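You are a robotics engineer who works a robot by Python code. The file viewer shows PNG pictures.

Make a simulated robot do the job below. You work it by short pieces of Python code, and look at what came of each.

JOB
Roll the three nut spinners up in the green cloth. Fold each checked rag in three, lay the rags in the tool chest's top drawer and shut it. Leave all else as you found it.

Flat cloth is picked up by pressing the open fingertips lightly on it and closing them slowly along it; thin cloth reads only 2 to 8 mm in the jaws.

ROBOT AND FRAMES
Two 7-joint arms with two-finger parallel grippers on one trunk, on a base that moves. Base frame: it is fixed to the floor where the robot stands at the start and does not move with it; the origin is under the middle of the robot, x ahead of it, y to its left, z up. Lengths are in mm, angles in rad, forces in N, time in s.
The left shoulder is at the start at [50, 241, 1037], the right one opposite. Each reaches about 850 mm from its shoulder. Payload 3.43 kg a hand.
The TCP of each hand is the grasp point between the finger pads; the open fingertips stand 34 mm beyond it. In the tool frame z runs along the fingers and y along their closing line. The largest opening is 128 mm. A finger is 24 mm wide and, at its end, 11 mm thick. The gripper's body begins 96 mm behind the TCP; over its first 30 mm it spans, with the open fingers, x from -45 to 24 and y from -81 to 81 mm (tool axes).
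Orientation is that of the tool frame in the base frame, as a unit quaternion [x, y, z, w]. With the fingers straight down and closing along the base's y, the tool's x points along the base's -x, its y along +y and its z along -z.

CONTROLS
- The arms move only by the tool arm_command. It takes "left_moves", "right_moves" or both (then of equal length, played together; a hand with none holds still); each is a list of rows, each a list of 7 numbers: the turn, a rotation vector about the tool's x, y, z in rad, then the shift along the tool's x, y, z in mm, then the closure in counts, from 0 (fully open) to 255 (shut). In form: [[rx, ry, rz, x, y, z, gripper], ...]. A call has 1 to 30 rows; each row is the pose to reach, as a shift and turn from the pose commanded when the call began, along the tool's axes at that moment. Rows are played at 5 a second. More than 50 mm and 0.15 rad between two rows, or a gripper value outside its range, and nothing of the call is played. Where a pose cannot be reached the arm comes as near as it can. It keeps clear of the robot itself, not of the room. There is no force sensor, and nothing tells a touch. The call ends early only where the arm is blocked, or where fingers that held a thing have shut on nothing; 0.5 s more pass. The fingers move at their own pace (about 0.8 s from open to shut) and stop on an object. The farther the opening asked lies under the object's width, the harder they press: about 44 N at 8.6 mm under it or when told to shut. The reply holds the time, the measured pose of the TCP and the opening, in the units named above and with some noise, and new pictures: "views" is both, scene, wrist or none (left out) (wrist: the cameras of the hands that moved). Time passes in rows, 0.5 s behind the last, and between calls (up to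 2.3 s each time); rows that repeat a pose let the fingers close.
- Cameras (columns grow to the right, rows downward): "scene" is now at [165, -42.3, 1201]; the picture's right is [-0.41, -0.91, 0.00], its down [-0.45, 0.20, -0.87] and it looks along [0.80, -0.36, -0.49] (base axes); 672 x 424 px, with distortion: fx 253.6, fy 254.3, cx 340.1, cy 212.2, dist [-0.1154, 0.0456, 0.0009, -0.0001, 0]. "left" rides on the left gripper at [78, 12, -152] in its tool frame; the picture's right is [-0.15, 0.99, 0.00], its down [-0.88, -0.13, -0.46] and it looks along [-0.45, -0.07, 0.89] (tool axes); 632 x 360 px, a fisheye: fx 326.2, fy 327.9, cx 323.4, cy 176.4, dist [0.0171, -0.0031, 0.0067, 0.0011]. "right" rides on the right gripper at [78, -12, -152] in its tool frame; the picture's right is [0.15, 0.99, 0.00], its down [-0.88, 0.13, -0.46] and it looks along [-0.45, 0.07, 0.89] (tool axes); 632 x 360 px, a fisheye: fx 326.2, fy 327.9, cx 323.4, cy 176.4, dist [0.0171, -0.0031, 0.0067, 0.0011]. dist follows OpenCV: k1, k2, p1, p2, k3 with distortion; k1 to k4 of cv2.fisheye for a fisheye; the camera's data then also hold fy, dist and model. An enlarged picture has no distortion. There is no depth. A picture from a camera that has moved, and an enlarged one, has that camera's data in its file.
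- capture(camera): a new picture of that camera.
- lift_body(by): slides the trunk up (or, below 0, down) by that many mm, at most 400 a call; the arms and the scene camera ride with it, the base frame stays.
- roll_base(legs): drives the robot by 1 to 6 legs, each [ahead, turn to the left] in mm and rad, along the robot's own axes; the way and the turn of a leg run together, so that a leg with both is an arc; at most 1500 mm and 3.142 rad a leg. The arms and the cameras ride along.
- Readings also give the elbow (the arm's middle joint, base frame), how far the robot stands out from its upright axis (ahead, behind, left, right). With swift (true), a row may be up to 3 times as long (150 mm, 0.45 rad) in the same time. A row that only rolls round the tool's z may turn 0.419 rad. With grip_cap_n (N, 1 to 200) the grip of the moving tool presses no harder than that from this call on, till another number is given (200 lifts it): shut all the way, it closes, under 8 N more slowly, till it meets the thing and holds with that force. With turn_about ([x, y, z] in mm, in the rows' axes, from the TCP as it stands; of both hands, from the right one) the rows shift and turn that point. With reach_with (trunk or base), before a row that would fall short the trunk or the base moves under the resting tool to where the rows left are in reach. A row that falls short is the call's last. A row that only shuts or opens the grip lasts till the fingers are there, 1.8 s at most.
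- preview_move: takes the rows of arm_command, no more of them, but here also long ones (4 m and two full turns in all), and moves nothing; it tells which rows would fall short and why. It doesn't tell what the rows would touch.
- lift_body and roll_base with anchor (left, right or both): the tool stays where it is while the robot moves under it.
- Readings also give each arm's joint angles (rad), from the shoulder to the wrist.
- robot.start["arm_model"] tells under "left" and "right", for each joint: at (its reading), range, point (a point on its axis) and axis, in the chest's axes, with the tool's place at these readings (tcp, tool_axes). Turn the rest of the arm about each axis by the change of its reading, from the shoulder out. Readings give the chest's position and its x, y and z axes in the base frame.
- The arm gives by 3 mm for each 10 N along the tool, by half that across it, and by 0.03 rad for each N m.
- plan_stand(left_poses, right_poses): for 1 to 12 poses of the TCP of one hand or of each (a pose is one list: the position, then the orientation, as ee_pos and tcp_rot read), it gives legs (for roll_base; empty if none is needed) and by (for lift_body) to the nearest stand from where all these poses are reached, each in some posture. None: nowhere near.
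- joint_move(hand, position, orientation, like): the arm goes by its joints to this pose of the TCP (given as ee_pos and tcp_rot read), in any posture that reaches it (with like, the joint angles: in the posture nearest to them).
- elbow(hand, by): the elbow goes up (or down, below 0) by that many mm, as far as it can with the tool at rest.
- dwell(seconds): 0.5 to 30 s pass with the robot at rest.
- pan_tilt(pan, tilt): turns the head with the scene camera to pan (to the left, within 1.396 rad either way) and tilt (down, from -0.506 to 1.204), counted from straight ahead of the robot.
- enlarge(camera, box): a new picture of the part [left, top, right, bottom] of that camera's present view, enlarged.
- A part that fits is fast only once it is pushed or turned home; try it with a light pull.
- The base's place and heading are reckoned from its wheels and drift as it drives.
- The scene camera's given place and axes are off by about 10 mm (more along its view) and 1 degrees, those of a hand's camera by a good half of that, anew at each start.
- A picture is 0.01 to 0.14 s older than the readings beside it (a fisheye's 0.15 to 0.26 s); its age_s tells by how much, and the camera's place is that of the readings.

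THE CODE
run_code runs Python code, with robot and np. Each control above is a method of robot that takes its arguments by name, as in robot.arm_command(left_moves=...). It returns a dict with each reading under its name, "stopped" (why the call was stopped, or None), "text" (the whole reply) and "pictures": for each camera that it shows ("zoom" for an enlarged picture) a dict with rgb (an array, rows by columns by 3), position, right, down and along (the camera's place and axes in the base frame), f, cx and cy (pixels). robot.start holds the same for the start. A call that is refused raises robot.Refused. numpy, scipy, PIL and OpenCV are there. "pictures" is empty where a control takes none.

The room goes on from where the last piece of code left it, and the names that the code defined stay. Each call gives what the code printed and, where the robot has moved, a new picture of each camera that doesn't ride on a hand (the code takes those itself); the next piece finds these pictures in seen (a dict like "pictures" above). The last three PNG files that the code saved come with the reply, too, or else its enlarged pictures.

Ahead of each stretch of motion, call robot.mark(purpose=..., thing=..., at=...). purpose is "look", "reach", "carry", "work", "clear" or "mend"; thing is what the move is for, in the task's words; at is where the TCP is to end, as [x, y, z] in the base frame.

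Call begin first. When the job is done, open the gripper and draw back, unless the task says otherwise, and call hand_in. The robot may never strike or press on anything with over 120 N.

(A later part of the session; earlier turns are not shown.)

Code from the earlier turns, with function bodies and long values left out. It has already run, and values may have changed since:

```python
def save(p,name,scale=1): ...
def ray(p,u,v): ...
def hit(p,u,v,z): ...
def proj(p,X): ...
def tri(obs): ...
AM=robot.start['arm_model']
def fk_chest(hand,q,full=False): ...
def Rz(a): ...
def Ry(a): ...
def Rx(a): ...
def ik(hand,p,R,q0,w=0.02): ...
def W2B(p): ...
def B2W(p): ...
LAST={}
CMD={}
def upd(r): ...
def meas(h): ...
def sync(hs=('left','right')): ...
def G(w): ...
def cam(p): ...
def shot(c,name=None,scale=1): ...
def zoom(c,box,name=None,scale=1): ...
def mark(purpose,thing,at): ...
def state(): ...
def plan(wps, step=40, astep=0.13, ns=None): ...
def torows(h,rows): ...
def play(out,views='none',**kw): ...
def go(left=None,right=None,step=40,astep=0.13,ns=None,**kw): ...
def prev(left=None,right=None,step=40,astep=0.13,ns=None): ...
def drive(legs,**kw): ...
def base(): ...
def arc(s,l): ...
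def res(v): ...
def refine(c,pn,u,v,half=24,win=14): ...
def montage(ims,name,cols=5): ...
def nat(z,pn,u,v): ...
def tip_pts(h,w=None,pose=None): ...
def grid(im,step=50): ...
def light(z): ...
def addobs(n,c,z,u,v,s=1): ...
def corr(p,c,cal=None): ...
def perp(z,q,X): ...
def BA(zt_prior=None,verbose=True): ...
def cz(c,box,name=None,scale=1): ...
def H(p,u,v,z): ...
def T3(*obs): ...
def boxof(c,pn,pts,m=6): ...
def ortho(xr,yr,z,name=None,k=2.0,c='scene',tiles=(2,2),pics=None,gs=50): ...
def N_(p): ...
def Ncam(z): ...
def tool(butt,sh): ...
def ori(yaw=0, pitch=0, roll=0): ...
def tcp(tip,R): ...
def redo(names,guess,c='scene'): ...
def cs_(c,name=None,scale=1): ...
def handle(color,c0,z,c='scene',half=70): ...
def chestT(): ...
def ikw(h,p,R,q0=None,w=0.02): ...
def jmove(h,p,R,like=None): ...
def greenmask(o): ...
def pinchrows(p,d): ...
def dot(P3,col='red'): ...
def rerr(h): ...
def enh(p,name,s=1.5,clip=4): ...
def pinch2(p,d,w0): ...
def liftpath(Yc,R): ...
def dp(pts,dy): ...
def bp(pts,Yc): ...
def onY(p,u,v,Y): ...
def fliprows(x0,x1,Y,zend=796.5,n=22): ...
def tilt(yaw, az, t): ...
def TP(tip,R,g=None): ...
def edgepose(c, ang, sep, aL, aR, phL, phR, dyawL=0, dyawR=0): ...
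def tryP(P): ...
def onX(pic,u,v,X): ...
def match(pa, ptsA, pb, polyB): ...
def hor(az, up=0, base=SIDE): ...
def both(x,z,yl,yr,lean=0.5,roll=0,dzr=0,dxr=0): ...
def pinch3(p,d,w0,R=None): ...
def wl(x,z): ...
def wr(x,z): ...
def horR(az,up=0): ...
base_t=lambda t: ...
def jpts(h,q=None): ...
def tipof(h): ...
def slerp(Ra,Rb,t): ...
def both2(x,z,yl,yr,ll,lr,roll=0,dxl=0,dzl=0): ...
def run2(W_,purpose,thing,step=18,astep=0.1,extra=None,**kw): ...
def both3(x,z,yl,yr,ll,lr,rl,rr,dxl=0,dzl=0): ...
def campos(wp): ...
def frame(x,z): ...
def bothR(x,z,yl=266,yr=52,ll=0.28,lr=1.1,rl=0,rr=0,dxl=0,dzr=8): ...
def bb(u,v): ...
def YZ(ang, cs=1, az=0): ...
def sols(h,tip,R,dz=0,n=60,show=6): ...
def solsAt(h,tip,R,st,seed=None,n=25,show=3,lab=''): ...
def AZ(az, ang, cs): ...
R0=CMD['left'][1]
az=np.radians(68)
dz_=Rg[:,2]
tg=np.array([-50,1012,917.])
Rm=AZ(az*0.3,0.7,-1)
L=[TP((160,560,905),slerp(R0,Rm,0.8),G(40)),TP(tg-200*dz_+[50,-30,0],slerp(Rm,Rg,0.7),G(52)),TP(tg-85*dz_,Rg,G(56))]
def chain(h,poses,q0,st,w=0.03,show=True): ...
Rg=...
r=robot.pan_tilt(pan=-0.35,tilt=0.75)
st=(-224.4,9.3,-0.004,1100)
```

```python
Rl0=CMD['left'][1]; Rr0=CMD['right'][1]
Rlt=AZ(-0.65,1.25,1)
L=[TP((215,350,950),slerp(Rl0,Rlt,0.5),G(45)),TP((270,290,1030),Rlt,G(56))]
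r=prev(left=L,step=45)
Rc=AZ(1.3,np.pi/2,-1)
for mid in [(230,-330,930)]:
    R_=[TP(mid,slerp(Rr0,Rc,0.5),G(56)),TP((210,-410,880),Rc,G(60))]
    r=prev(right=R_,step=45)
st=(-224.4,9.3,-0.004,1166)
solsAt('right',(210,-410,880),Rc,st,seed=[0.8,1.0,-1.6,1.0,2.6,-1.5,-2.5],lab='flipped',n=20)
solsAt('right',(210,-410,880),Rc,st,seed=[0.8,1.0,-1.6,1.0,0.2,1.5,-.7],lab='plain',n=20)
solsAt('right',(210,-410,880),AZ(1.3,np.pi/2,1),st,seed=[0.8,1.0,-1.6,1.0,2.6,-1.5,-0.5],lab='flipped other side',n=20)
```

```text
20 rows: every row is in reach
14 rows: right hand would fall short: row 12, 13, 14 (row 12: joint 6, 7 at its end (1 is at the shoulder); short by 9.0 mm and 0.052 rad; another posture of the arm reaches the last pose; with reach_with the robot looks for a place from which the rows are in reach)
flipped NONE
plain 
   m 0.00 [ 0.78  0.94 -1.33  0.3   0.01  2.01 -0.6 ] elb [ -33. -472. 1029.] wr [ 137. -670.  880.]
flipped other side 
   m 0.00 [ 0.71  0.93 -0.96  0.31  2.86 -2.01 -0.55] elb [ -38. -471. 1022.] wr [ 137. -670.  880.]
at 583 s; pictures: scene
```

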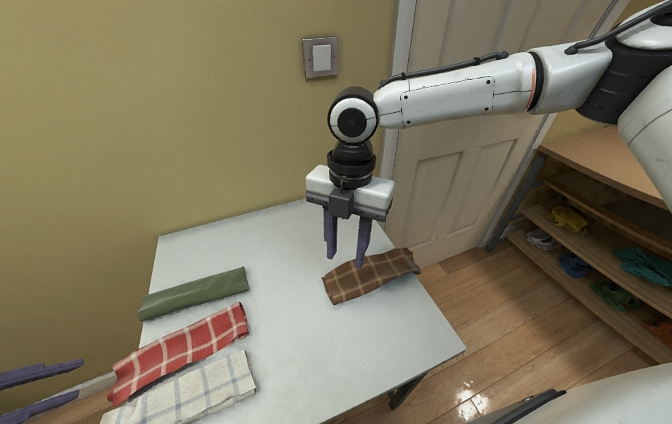

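```python
def handpts(p,R):
    P=[[0,0,34]]+[[x,y,z] for x in (-45,24) for y in (-81,81) for z in (-96,-130)]+[[115,y,z] for y in (-30,30) for z in (-140,-200)]
    return p+np.array(P,float)@R.T
def simj(h,q1,N=10):
    q0=np.array(LAST[h+'_joint angles']); c,C=chestT()
    for t in np.linspace(0,1,N+1):
        q=q0+(q1-q0)*t; p,R,P,_=fk_chest(h,q,True); p=C@p+c; R=C@R; hp=handpts(p,R)
        print('%.1f'%t,'tip',(p+34*R[:,2]).round(),'zmin',hp[:,2].min().round(),'z',R[:,2].round(2),'elb',(C@P[3]+c).round())
Rc=AZ(np.radians(70),np.pi/2,-1); tp=np.array([220,-380,935.])
q1,e1,e2=ikw('right',tcp(tp,Rc),Rc,q0=[1.0,1.0,-1.7,1.1,0.1,1.6,-0.7],w=0.01); print(q1.round(2),e1,e2)
simj('right',q1)
```

```text
[ 0.99  1.3  -1.68  1.01  0.24  1.59 -0.64] 0.0006343720463846024 4.893308757109658e-06
0.0 tip [ 204. -131.  920.] zmin 920.0 z [-0.07  0.07 -1.  ] elb [  71. -400. 1254.]
0.1 tip [ 297. -112.  910.] zmin 910.0 z [ 0.18  0.27 -0.94] elb [  66. -418. 1228.]
0.2 tip [ 384. -121.  919.] zmin 919.0 z [ 0.43  0.39 -0.81] elb [  58. -434. 1203.]
0.3 tip [ 452. -152.  938.] zmin 938.0 z [ 0.64  0.45 -0.62] elb [  47. -449. 1180.]
0.4 tip [ 494. -196.  962.] zmin 939.0 z [ 0.78  0.46 -0.41] elb [  32. -463. 1159.]
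0.5 tip [ 507. -241.  982.] zmin 929.0 z [ 0.85  0.48 -0.21] elb [  15. -477. 1142.]
0.6 tip [ 492. -281.  994.] zmin 919.0 z [ 0.84  0.53 -0.05] elb [  -5. -489. 1127.]
0.7 tip [ 452. -311.  994.] zmin 904.0 z [0.78 0.62 0.05] elb [ -26. -500. 1117.]
0.8 tip [ 392. -334.  980.] zmin 884.0 z [0.67 0.73 0.08] elb [ -48. -510. 1110.]
0.9 tip [ 313. -355.  958.] zmin 865.0 z [0.52 0.85 0.06] elb [ -70. -519. 1108.]
1.0 tip [ 220. -380.  935.] zmin 854.0 z [ 0.34  0.94 -0.  ] elb [ -92. -526. 1109.]
at 583 s; pictures: none, as the robot has not moved
```

```python
for azd in (65,75):
  for cs in (1,-1):
    Rc=AZ(np.radians(azd),np.pi/2,cs)
    Rm=AZ(np.radians(azd),0.6,cs)
    R_=[TP((215,-270,940),slerp(Rr0,Rm,0.6),G(56)),TP((220,-350,935),AZ(np.radians(azd),0.9,cs),G(56)),TP((220,-378,901),Rc,G(60)),TP((235,-320,901),Rc)]
    print(azd,cs,end=' '); r=prev(right=R_,step=45)
```

```text
65 1 30 rows: right hand would fall short: row 25, 26, 27, 28, 29, 30 (row 25: joint 5 at its end (1 is at the shoulder); short by 14.0 mm and 0.14 rad; another posture of the arm reaches the last pose; with reach_with the robot looks for a place from which the rows are in reach)
65 -1 17 rows: right hand would fall short: row 14, 15, 16 (row 14: joint 6, 7 at its end (1 is at the shoulder); short by 4.0 mm and 0.052 rad; another posture of the arm reaches the last pose; with reach_with the robot looks for a place from which the rows are in reach)
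75 1 30 rows: every row is in reach
75 -1 17 rows: right hand would fall short: row 13, 14, 15, 16, 17 (row 13: joint 6, 7 at its end (1 is at the shoulder); short by 14.0 mm and 0.105 rad; another posture of the arm reaches the last pose; with reach_with the robot looks for a place from which the rows are in reach)
at 583 s; pictures: scene
```

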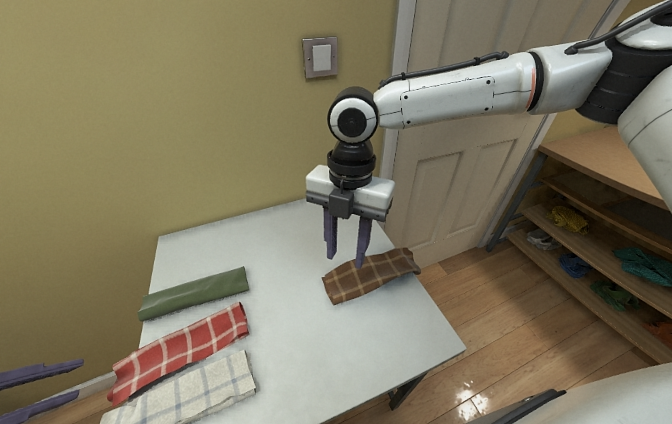

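```python
st=(-224.4,9.3,-0.004,1040)
a75=np.radians(75)
poses=[((215,-270,814),slerp(Rr0,AZ(a75,0.6,1),0.6)),((220,-350,809),AZ(a75,0.9,1)),((220,-378,775),AZ(a75,1.3,1)),((220,-378,775),AZ(a75,np.pi/2,1)),((235,-320,778),AZ(a75,np.pi/2,1)),
((235,-300,900),AZ(a75,1.1,1)),((235,-230,1030),AZ(1.1,0.7,1)),((235,-230,1100),AZ(0.7,0.6,1)),((235,-240,1120),AZ(0.3,0.6,1)),((450,-240,1090),AZ(0.15,0.7,1)),((260,-240,865),AZ(0.15,0.7,1))]
chain('right',poses,LAST['right_joint angles'],st)
```

```text
[ 215 -270  814] e 0.0 0.000 [ 2.    1.1  -2.11  1.61  2.25 -1.35 -0.48] elb [ -30. -501. 1095.]
   [ 220 -350  809] e 0.0 0.000 [ 1.93  1.47 -2.17  1.5   2.56 -1.21 -0.02] elb [-127. -539. 1047.]
   [ 220 -378  775] e 0.0 0.000 [ 0.7   1.29 -1.08  1.03  2.86 -1.51 -0.41] elb [-102. -525.  967.]
   [ 220 -378  775] e 0.0 0.000 [ 0.53  1.05 -0.77  0.73  2.86 -1.77 -0.45] elb [ -80. -495.  905.]
   [ 235 -320  778] e 0.0 0.000 [ 0.43  1.07 -0.7   1.01  2.86 -1.55 -0.41] elb [ -96. -499.  902.]
   [ 235 -300  900] e 0.0 0.000 [ 0.68  1.42 -0.61  1.57  2.51 -1.3   0.22] elb [-127. -537. 1005.]
   [ 235 -230 1030] e 0.0 0.000 [ 1.43  1.13 -0.71  1.78  1.96 -1.64  1.25] elb [ -31. -507. 1035.]
   [ 235 -230 1100] e 0.0 0.000 [ 1.76  0.97 -0.8   1.76  1.79 -1.86  1.79] elb [   5. -480. 1089.]
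   [ 235 -240 1120] e 0.0 0.000 [ 1.89  0.91 -0.87  1.82  1.65 -1.96  2.22] elb [  13. -467. 1116.]
   [ 450 -240 1090] e 0.0 0.000 [ 1.83  0.61 -1.1   1.23  1.25 -1.58  1.97] elb [  77. -397. 1115.]
   [ 260 -240  865] e 0.0 0.000 [ 1.42  1.26 -1.27  2.37  1.07 -1.3   2.56] elb [ -64. -522. 1028.]
at 583 s; pictures: none, as the robot has not moved
```

```python
L=[TP((215,350,970),slerp(Rl0,Rlt,0.5),G(45)),TP((270,290,1075),Rlt,G(56))]
r=prev(left=L,step=45)
if 'every row' in r['text']:
    mark('clear','red checked rag',L[-1][0]); go(left=L,step=45)
Rc=AZ(np.radians(72),np.pi/2,-1); tp=np.array([218,-378,950.])
q1,e1,e2=ikw('right',tcp(tp,Rc),Rc,q0=[1.0,1.0,-1.7,1.1,0.1,1.6,-0.7],w=0.01); print(q1.round(2),e1,e2)
mark('reach','brown checked rag',tcp(tp,Rc))
try:
    r=jmove('right',tcp(tp,Rc),Rc,like=q1); print(r['stopped'])
except robot.Refused as e: print('REFUSED',e)
state(); b=cs_('right','b',2)
```

```text
20 rows: every row is in reach
NOTE ["left joints allow a turn about the tool's z of: [4.014, -4.014]"]
[ 1.03  1.31 -1.67  1.02  0.21  1.61 -0.6 ] 0.0007883854187411357 4.602318188438581e-06
None
left [ 243.73  309.12 1086.2 ] cmd-d [-0.58 -0.41  0.48] rot err 0.004 w 56.6 q [1.466, 1.765, -1.496, 2.217, -0.998, 0.346, 0.965] elb [-212.  559. 1171.]
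right [ 207.18 -410.49  949.5 ] cmd-d [0. 0. 0.] rot err 0.000 w 45.2 q [0.998, 1.314, -1.625, 1.018, 0.197, 1.614, -0.59] elb [ -95. -527. 1112.]
robot [-227.31    7.09] hd -0.004 chest [-224.42    9.3  1165.5 ] t 592.1 stopped None
at 592 s; pictures: scene, b.png
```

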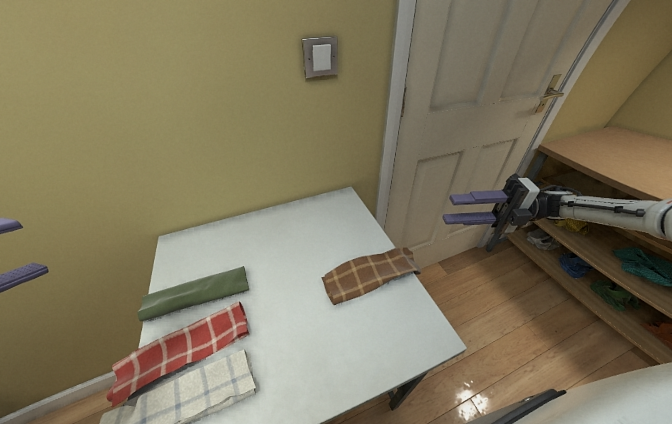

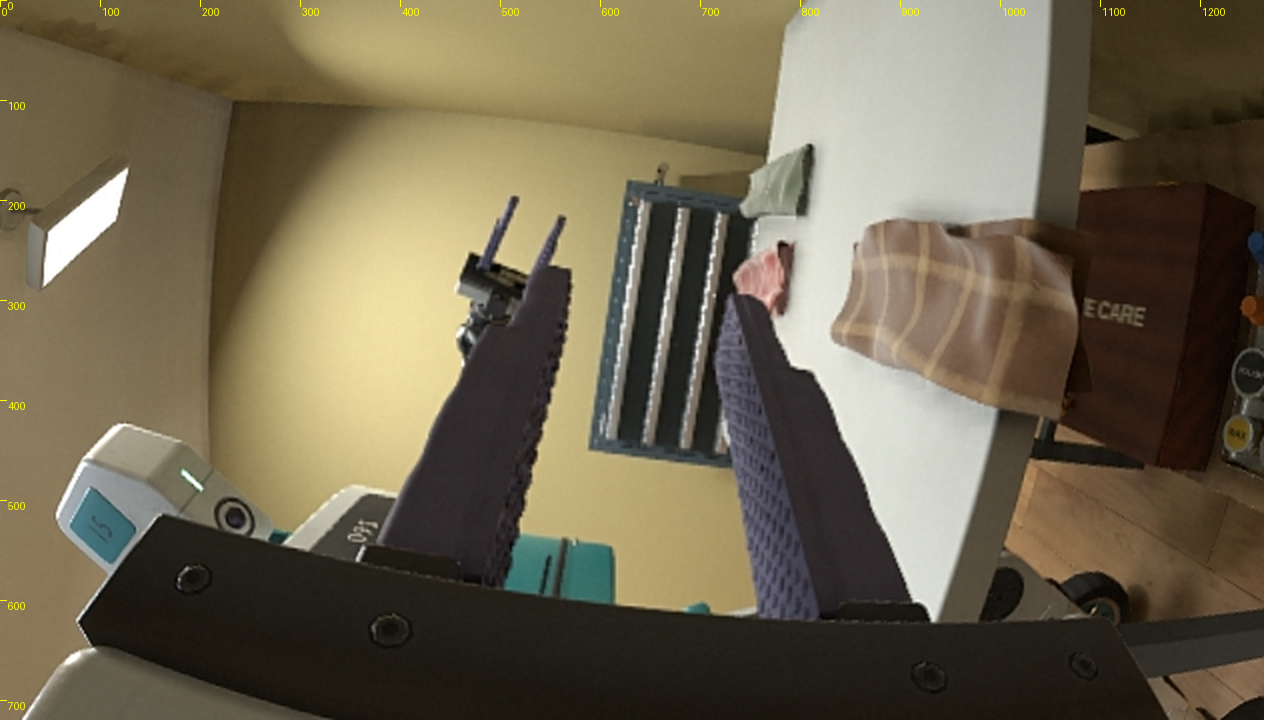

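```python
z1=cz('right',[450,90,580,230],'z1',1.5)
mark('reach','brown checked rag',CMD['right'][0]+[0,0,-140])
r=robot.lift_body(by=-140); upd(r); sync(); state()
zr=cz('right',[270,60,450,240],'zr',2); zs=cz('scene',[375,190,475,270],'zs',2)
```

```text
left [244.   309.45 946.6 ] cmd-d [0. 0. 0.] rot err 0.000 w 56.6 q [1.522, 1.765, -1.552, 2.215, -1.012, 0.351, 0.972] elb [-212.  559. 1030.]
right [ 207.39 -410.56  810.4 ] cmd-d [0. 0. 0.] rot err 0.000 w 45.2 q [0.969, 1.312, -1.583, 1.014, 0.185, 1.614, -0.585] elb [ -95. -527.  971.]
robot [-227.31    7.09] hd -0.004 chest [-224.42    9.3  1027.4 ] t 594.4 stopped None
at 594 s; pictures: scene, z1.png, zr.png, zs.png
```

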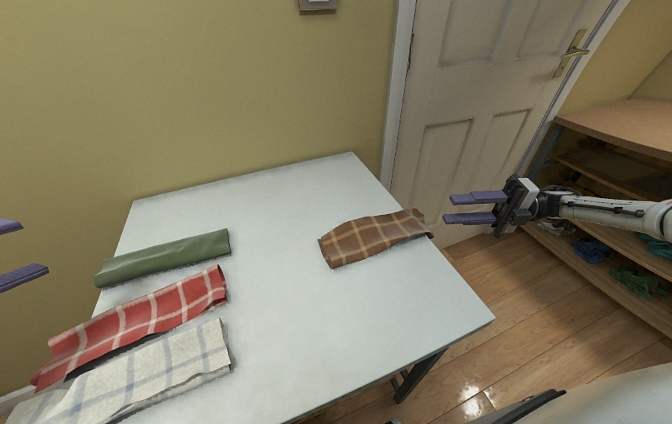

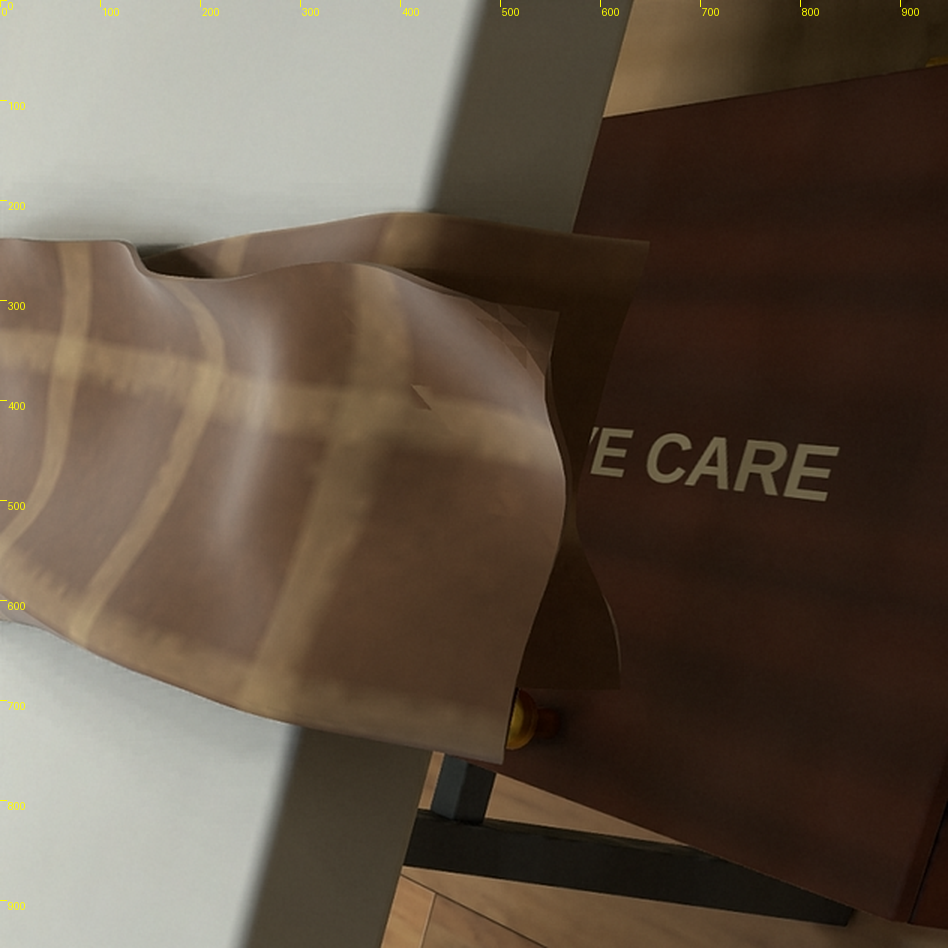

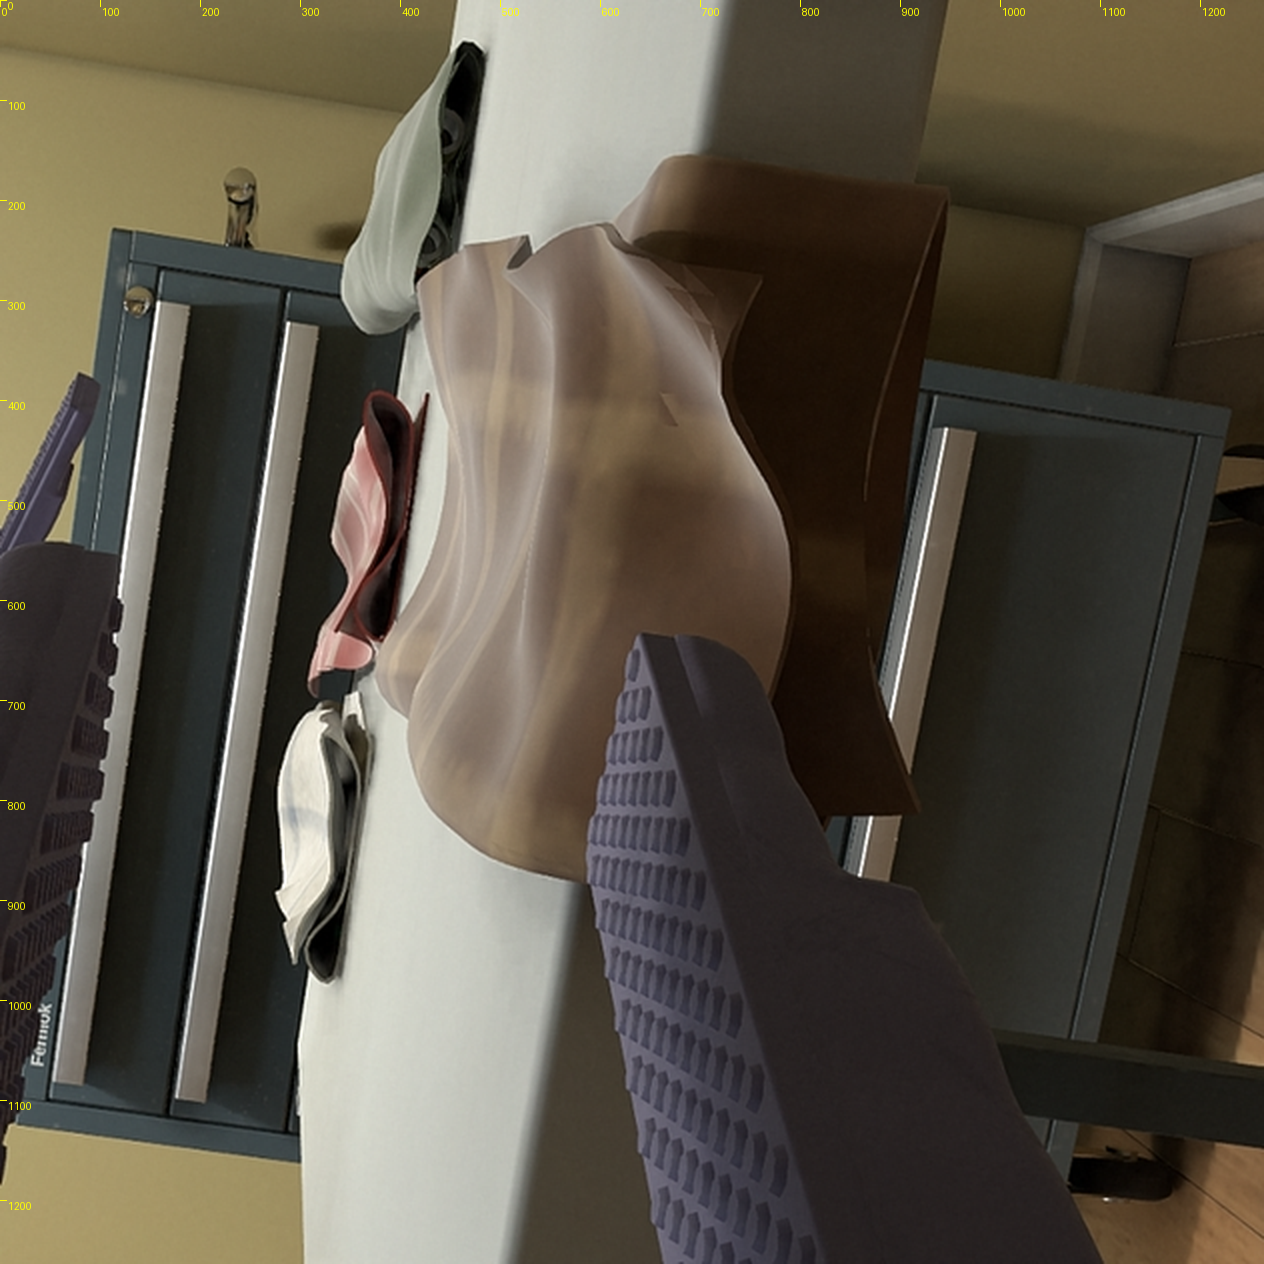

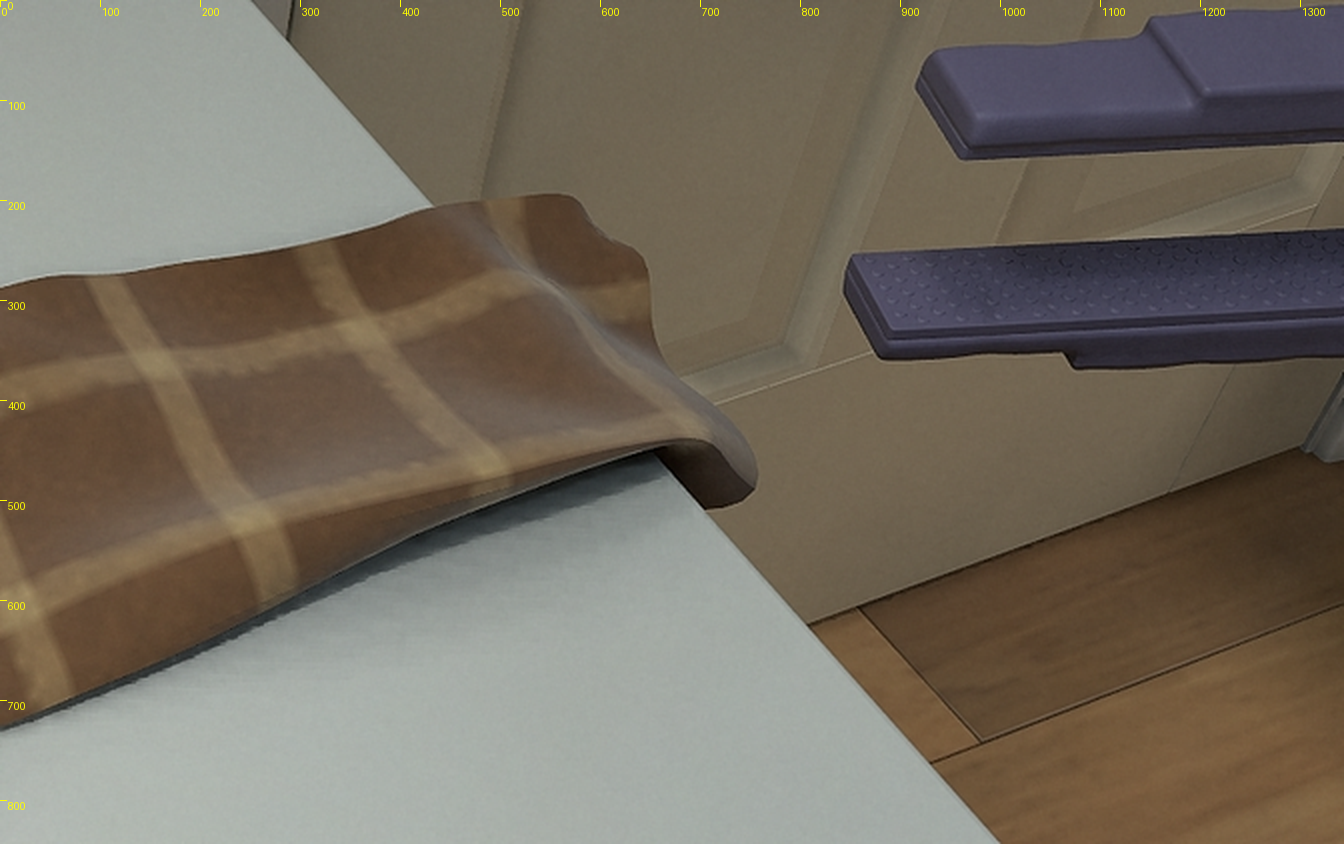

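```python
print('low far',T3((zr,947,188),(z1,648,242)),'low near',T3((zr,918,812),(z1,622,688)),'inner far',T3((zr,762,275),(z1,560,312)))
match(zr,[(905,330),(880,420),(866,520),(870,640),(890,720)],z1,[(648,242),(625,330),(600,420),(580,490),(575,540),(600,590),(618,640),(622,688)])
print('top layer end'); match(zr,[(722,380),(760,470),(790,560),(780,660)],z1,[(555,340),(545,390),(555,440),(567,500),(555,560),(525,650),(503,762)])
print('edge',H(zr,725,20,779),H(zr,560,1000,779),H(z1,480,20,779),H(z1,260,880,779), 'edge bottom',onY(zr,940,40,-313.5))
print('near side',H(zs,660,452,779),H(zs,1000,843,779),H(zs,250,0,779))
```

```text
low far (array([ 282.98, -326.74,  751.79]), [0.1, 0.1]) low near (array([ 213.46, -336.86,  744.68]), [0.0, 0.0]) inner far (array([ 268.71, -339.97,  773.59]), [0.1, 0.1])
(905, 330) [621. 344.] [ 266.5 -330.1  754.5] [0.1, 0.1]
(880, 420) [603. 409.] [ 256.1 -331.7  755.8] [0.0, 0.0]
(866, 520) [583. 479.] [ 245.  -330.6  755. ] [0.1, 0.1]
(870, 640) [588. 566.] [ 231.7 -333.6  752.8] [0.0, 0.0]
(890, 720) [612. 624.] [ 223.4 -337.9  750.2] [0.0, 0.0]
top layer end
(722, 380) [545. 390.] [ 256.8 -345.3  776.9] [0.0, 0.0]
(760, 470) [557. 452.] [ 248.2 -343.2  770.8] [0.0, 0.0]
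(790, 560) [565. 512.] [ 239.4 -341.   765.3] [0.1, 0.1]
(780, 660) [548. 582.] [ 228.5 -340.1  764.2] [0.1, 0.1]
edge [ 297.91 -321.43  779.  ] [ 182.69 -322.07  779.  ] [ 315.1  -314.36  779.  ] [ 167.78 -313.69  779.  ] edge bottom [ 301.5  -313.5   752.12]
near side [ 205.83 -317.11  779.  ] [ 103.2  -315.13  779.  ] [ 373.72 -316.39  779.  ]
at 594 s; pictures: none, as the robot has not moved
```

```python
Rc=AZ(np.radians(82),np.pi/2,-1)
R_=[TP((228,-368,782),AZ(np.radians(76),np.pi/2,-1),G(62)),TP((236,-345,772),Rc,G(64)),TP((240,-324,772),Rc,G(64))]
r=prev(right=R_+[TP((240,-327,805),Rc)],step=15)
if 'every row' in r['text']:
    mark('reach','brown checked rag, overhanging end',R_[-1][0])
    go(right=R_,step=14); state()
    zr=cz('right',[230,60,430,240],'zr',2); zs=cz('scene',[390,190,480,270],'zs',2)
```

```text
10 rows: every row is in reach
NOTE ["right joints allow a turn about the tool's z of: [3.665, -2.618]"]
left [244.   309.45 946.1 ] cmd-d [ 0.   0.  -0.5] rot err 0.003 w 56.6 q [1.522, 1.763, -1.552, 2.215, -1.012, 0.351, 0.972] elb [-212.  559. 1030.]
right [ 235.38 -357.06  771.8 ] cmd-d [ 0.11  0.61 -0.2 ] rot err 0.003 w 62.7 q [0.983, 1.038, -1.583, 0.764, 0.082, 1.735, -0.579] elb [ -31. -489.  930.]
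robot [-227.31    7.09] hd -0.004 chest [-224.43    9.4  1027.3 ] t 596.1 stopped None
at 596 s; pictures: scene, zr.png, zs.png
```

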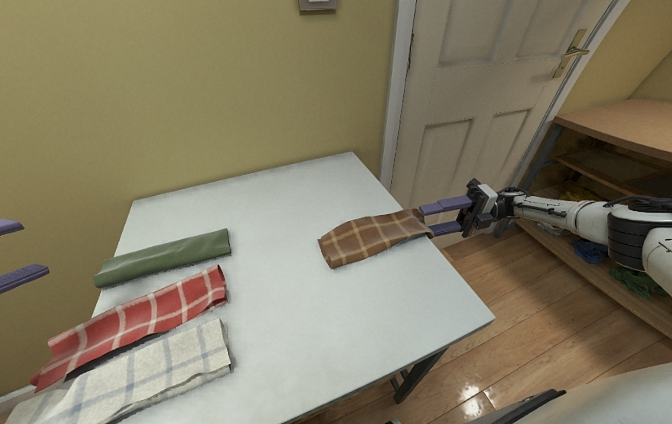

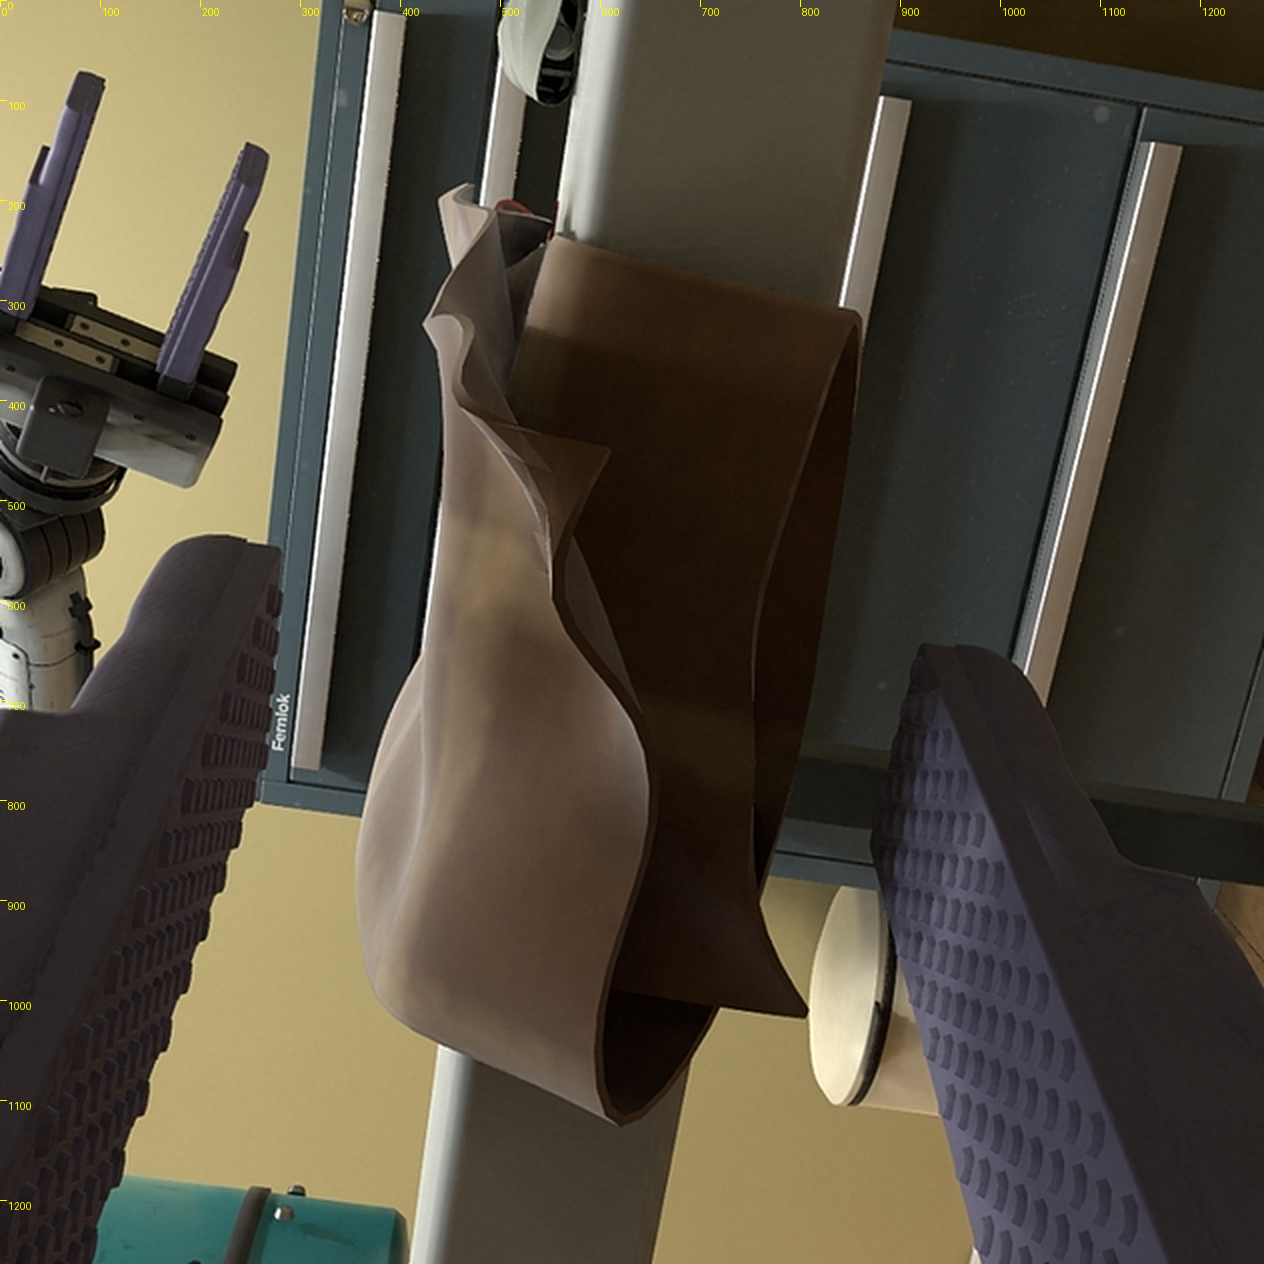

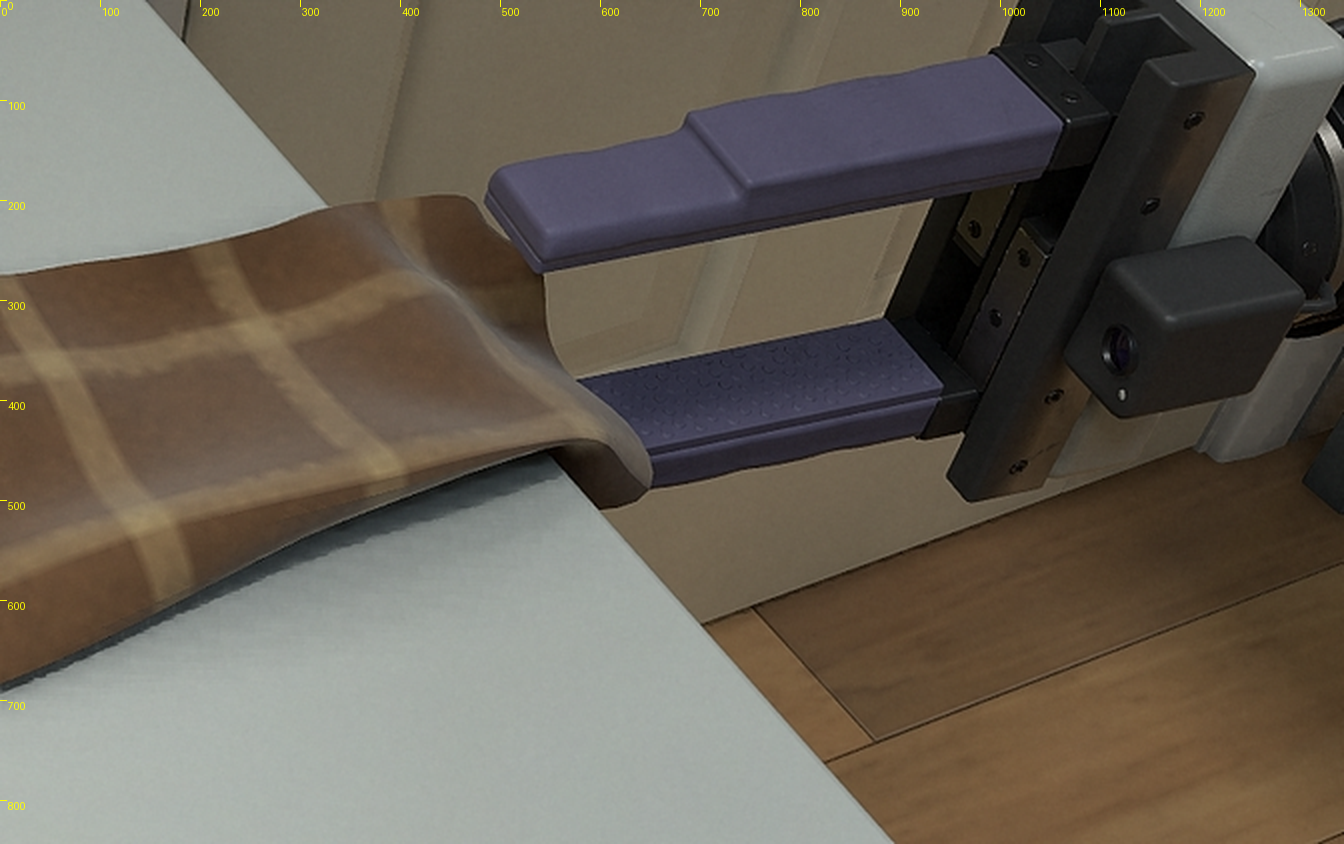

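```python
match(zr,[(885,60),(870,200)],z1,[(632,0),(605,115),(575,232)])
match(zr,[(680,1100),(655,1250)],z1,[(432,752),(405,860),(380,945)])
for Y in (-320,-324,-328): print(Y,onY(zr,815,640,Y).round(1),onY(zr,790,790,Y).round(1))
print('finger tip corners',tipof('right'))
```

```text
(885, 60) [608. 101.] [ 306.6 -312.7  753. ] [0.1, 0.1]
(870, 200) [588. 181.] [ 294.  -311.4  751.7] [0.0, 0.0]
(680, 1100) [430. 761.] [ 193.3 -313.1  753.7] [0.1, 0.1]
(655, 1250) [403. 867.] [ 173.5 -313.3  753.5] [0.1, 0.1]
-320 [ 251.1 -320.   750. ] [ 234.8 -320.   749.5]
-324 [ 252.1 -324.   750.7] [ 236.1 -324.   750.2]
-328 [ 253.  -328.   751.4] [ 237.4 -328.   750.9]
finger tip corners [ 240. -324.  772.]
at 596 s; pictures: none, as the robot has not moved
```

```python
h2=31.3
R_=[TP((240.5,-317.5,742+h2),Rc),TP((240.5,-317.5,753+h2),Rc),TP((240,-321,763+h2),Rc),TP((240,-324,772+h2),Rc),TP((240,-323,776.5+h2),Rc),TP((240.5,-317.5,777+h2),Rc)]
mark('reach','brown checked rag, overhanging end',R_[-1][0])
go(right=R_,ns=[1,2,1,1,1,2]); state()
zr=cz('right',[260,60,460,240],'zr',2); zs=cz('scene',[390,190,480,270],'zs',2)
```

```text
NOTE ["right joints allow a turn about the tool's z of: [3.665, -2.618]"]
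left [244.   309.45 946.1 ] cmd-d [ 0.   0.  -0.5] rot err 0.003 w 56.6 q [1.522, 1.763, -1.552, 2.215, -1.012, 0.351, 0.97] elb [-212.  559. 1030.]
right [ 235.93 -350.77  807.5 ] cmd-d [ 0.16  0.4  -0.8 ] rot err 0.003 w 62.7 q [1.038, 1.136, -1.557, 0.937, 0.061, 1.653, -0.511] elb [ -48. -505.  952.]
robot [-227.31    7.09] hd -0.004 chest [-224.42    9.3  1027.3 ] t 598.1 stopped None
at 598 s; pictures: scene, zr.png, zs.png
```

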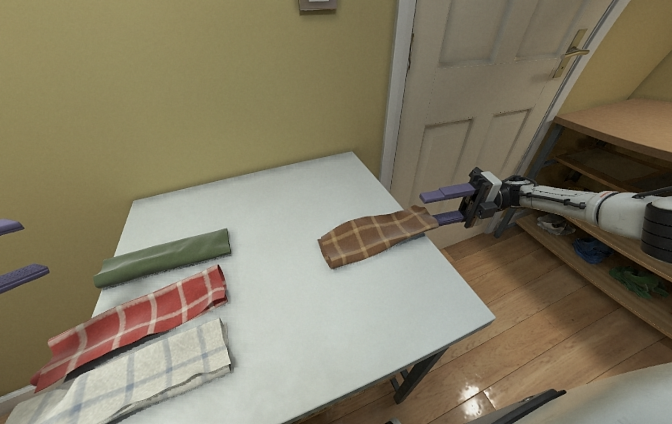

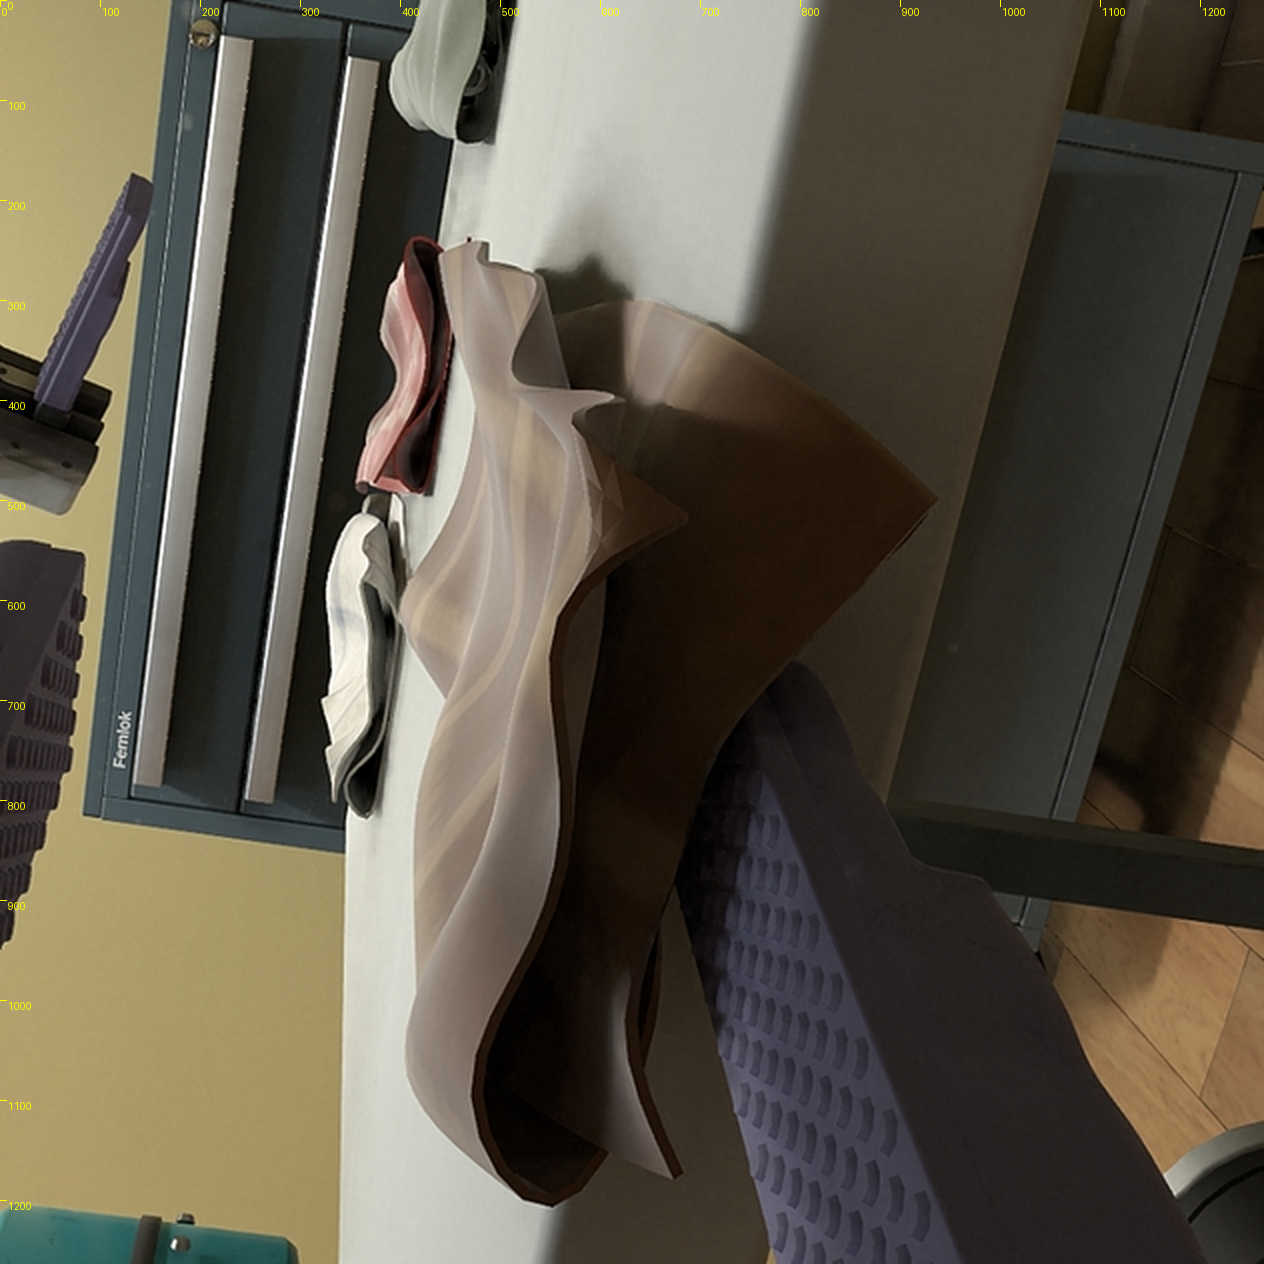

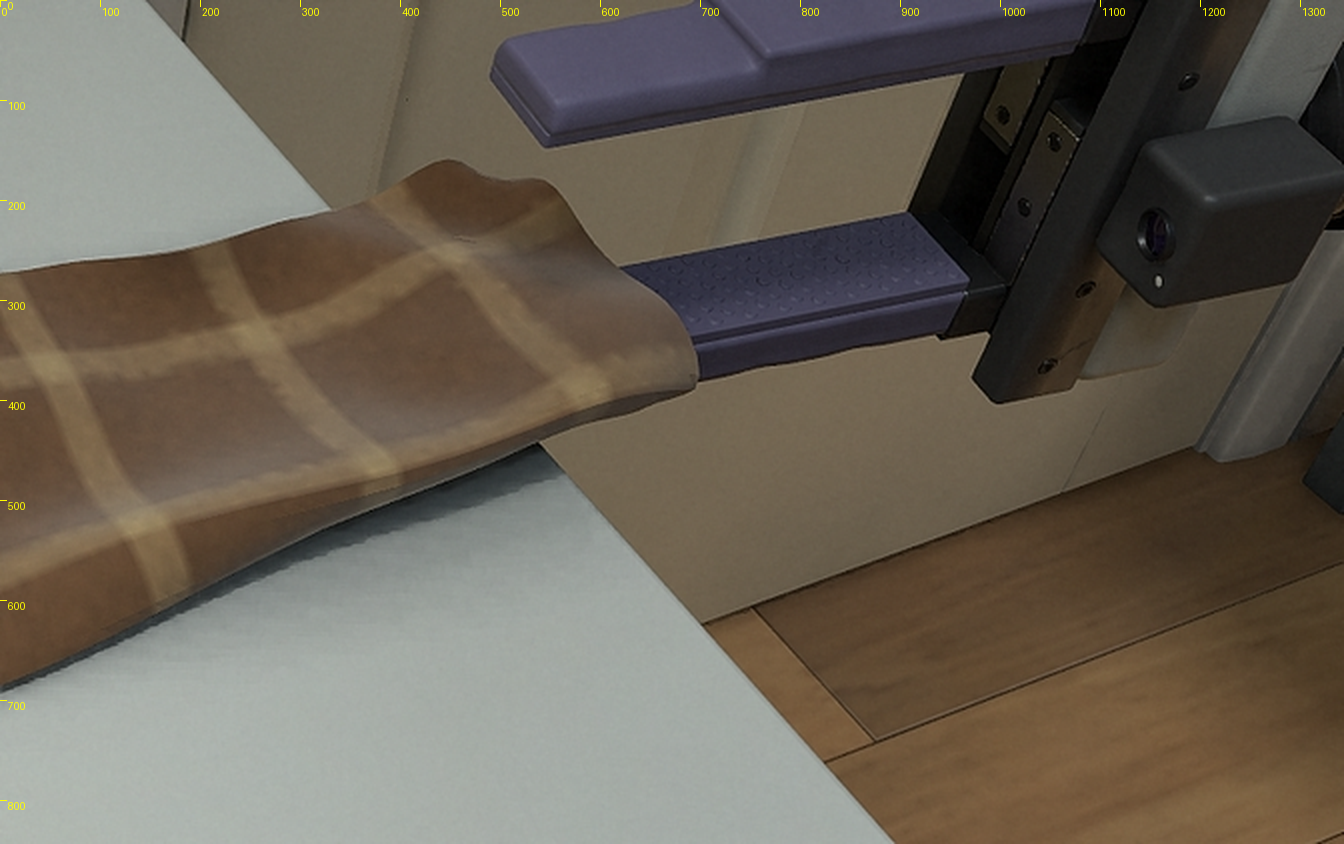

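```python
R_=[TP((240.5,-317.5,808),Rc,G(50)),TP((240.5,-317.5,803),Rc,G(38)),TP((240.5,-317.5,798),Rc,G(26)),TP((240.5,-317,794),Rc,G(14)),TP((240.5,-317,792),Rc,255),(None,None,255)]
go(right=R_,ns=[1,1,1,1,1,1]); state()
zr=cz('right',[230,60,430,240],'zr',1.5); zs=cz('scene',[360,190,480,280],'zs',1.5)
```

```text
NOTE ["right joints allow a turn about the tool's z of: [3.665, -2.618]"]
left [244.   309.45 946.1 ] cmd-d [ 0.   0.  -0.5] rot err 0.003 w 56.6 q [1.522, 1.763, -1.552, 2.215, -1.012, 0.351, 0.97] elb [-212.  559. 1030.]
right [ 235.74 -350.89  791.9 ] cmd-d [-0.03 -0.22 -0.1 ] rot err 0.004 w 4.9 q [1.007, 1.1, -1.557, 0.881, 0.065, 1.676, -0.541] elb [ -42. -499.  943.]
robot [-227.31    7.09] hd -0.004 chest [-224.42    9.3  1027.3 ] t 599.8 stopped None
at 600 s; pictures: scene, zr.png, zs.png
```

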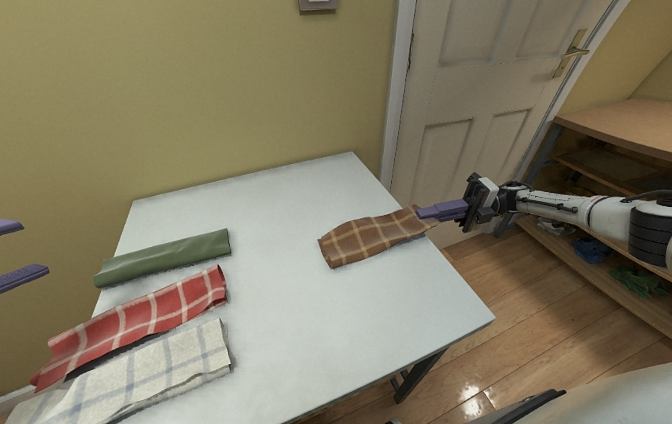

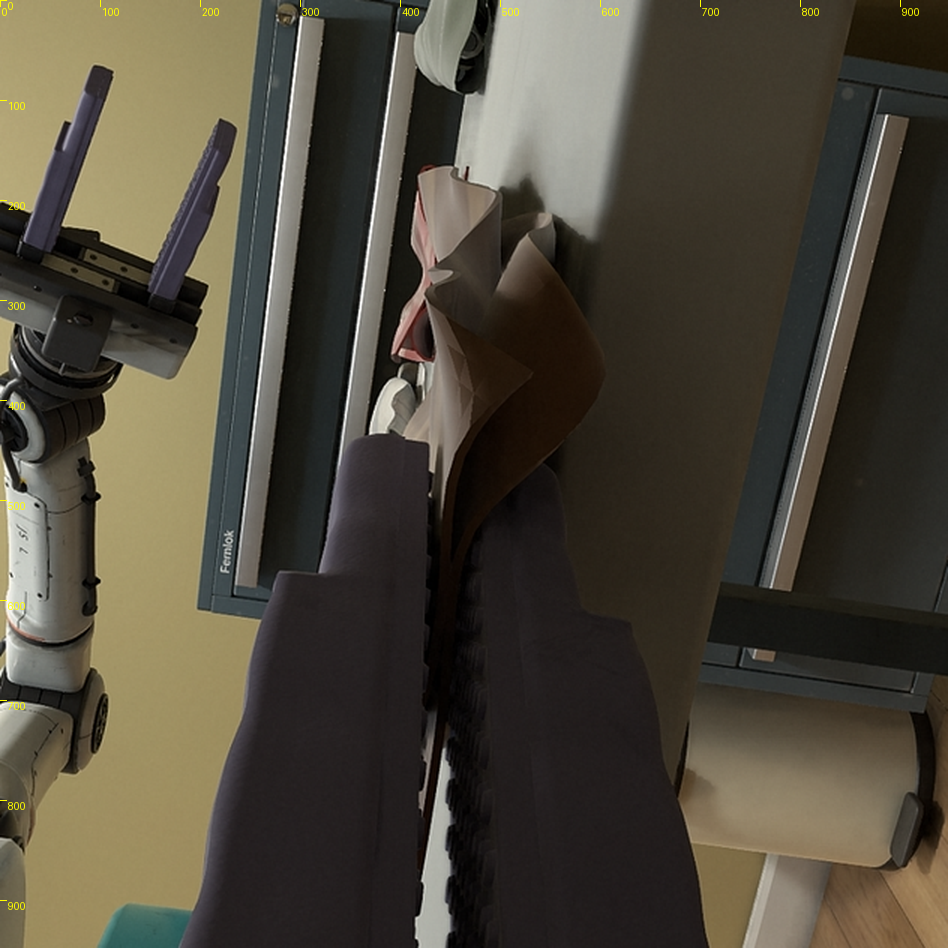

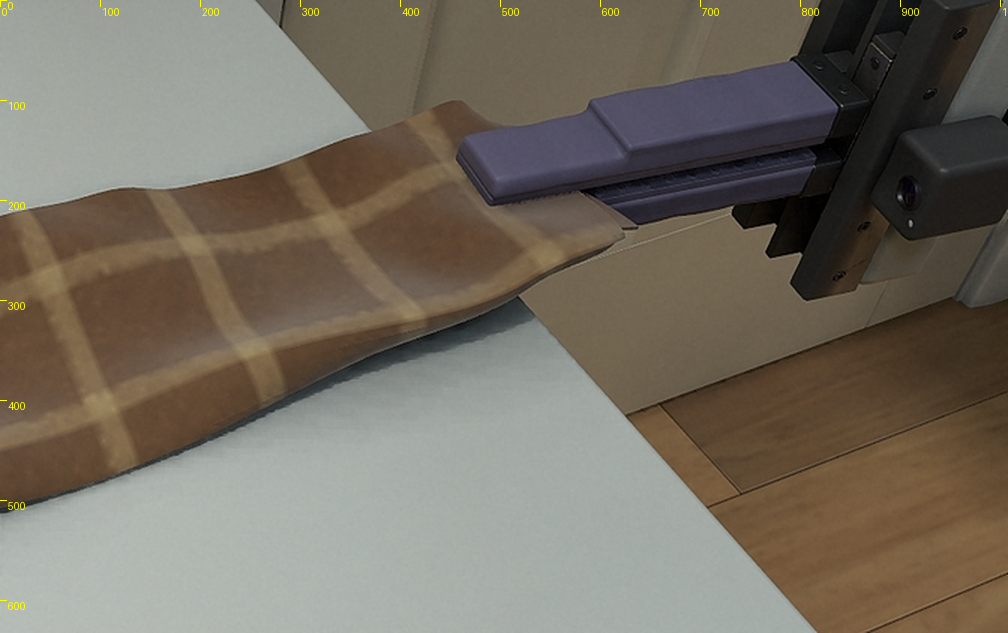

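```python
def SB(azd,ang): return AZ(np.radians(azd),ang,-1)@Ry(np.radians(10))
print(np.abs(SB(92,np.pi/2)-Rc).max())
R_=[TP((240,-312,830),SB(92,1.35)),TP((240,-285,890),SB(92,1.05)),TP((239,-240,950),SB(92,0.85)),TP((238,-205,1005),SB(90,0.75)),TP((238,-195,1040),SB(85,0.72))]
r=prev(right=R_,step=25)
if 'every row' in r['text']:
    mark('carry','brown checked rag',R_[-1][0])
    go(right=R_,step=24); state()
    b=cs_('right','b',1.5); zs=cz('scene',[290,60,470,260],'zs',2)
```

```text
2.220446049250313e-16
15 rows: every row is in reach
NOTE ["right joints allow a turn about the tool's z of: [2.269, -4.014]"]
left [243.88 309.64 946.2 ] cmd-d [-0.12  0.19 -0.4 ] rot err 0.003 w 56.6 q [1.518, 1.763, -1.55, 2.215, -1.012, 0.349, 0.97] elb [-212.  559. 1030.]
right [ 230.12 -215.44 1064.6 ] cmd-d [-0.07  1.04 -0.57] rot err 0.009 w 4.9 q [2.004, 1.14, -1.428, 1.705, -0.916, 1.435, 0.869] elb [ -44. -505. 1092.]
robot [-227.31    7.09] hd -0.004 chest [-224.54    9.49 1027.2 ] t 603.2 stopped None
at 604 s; pictures: scene, b.png, zs.png
```

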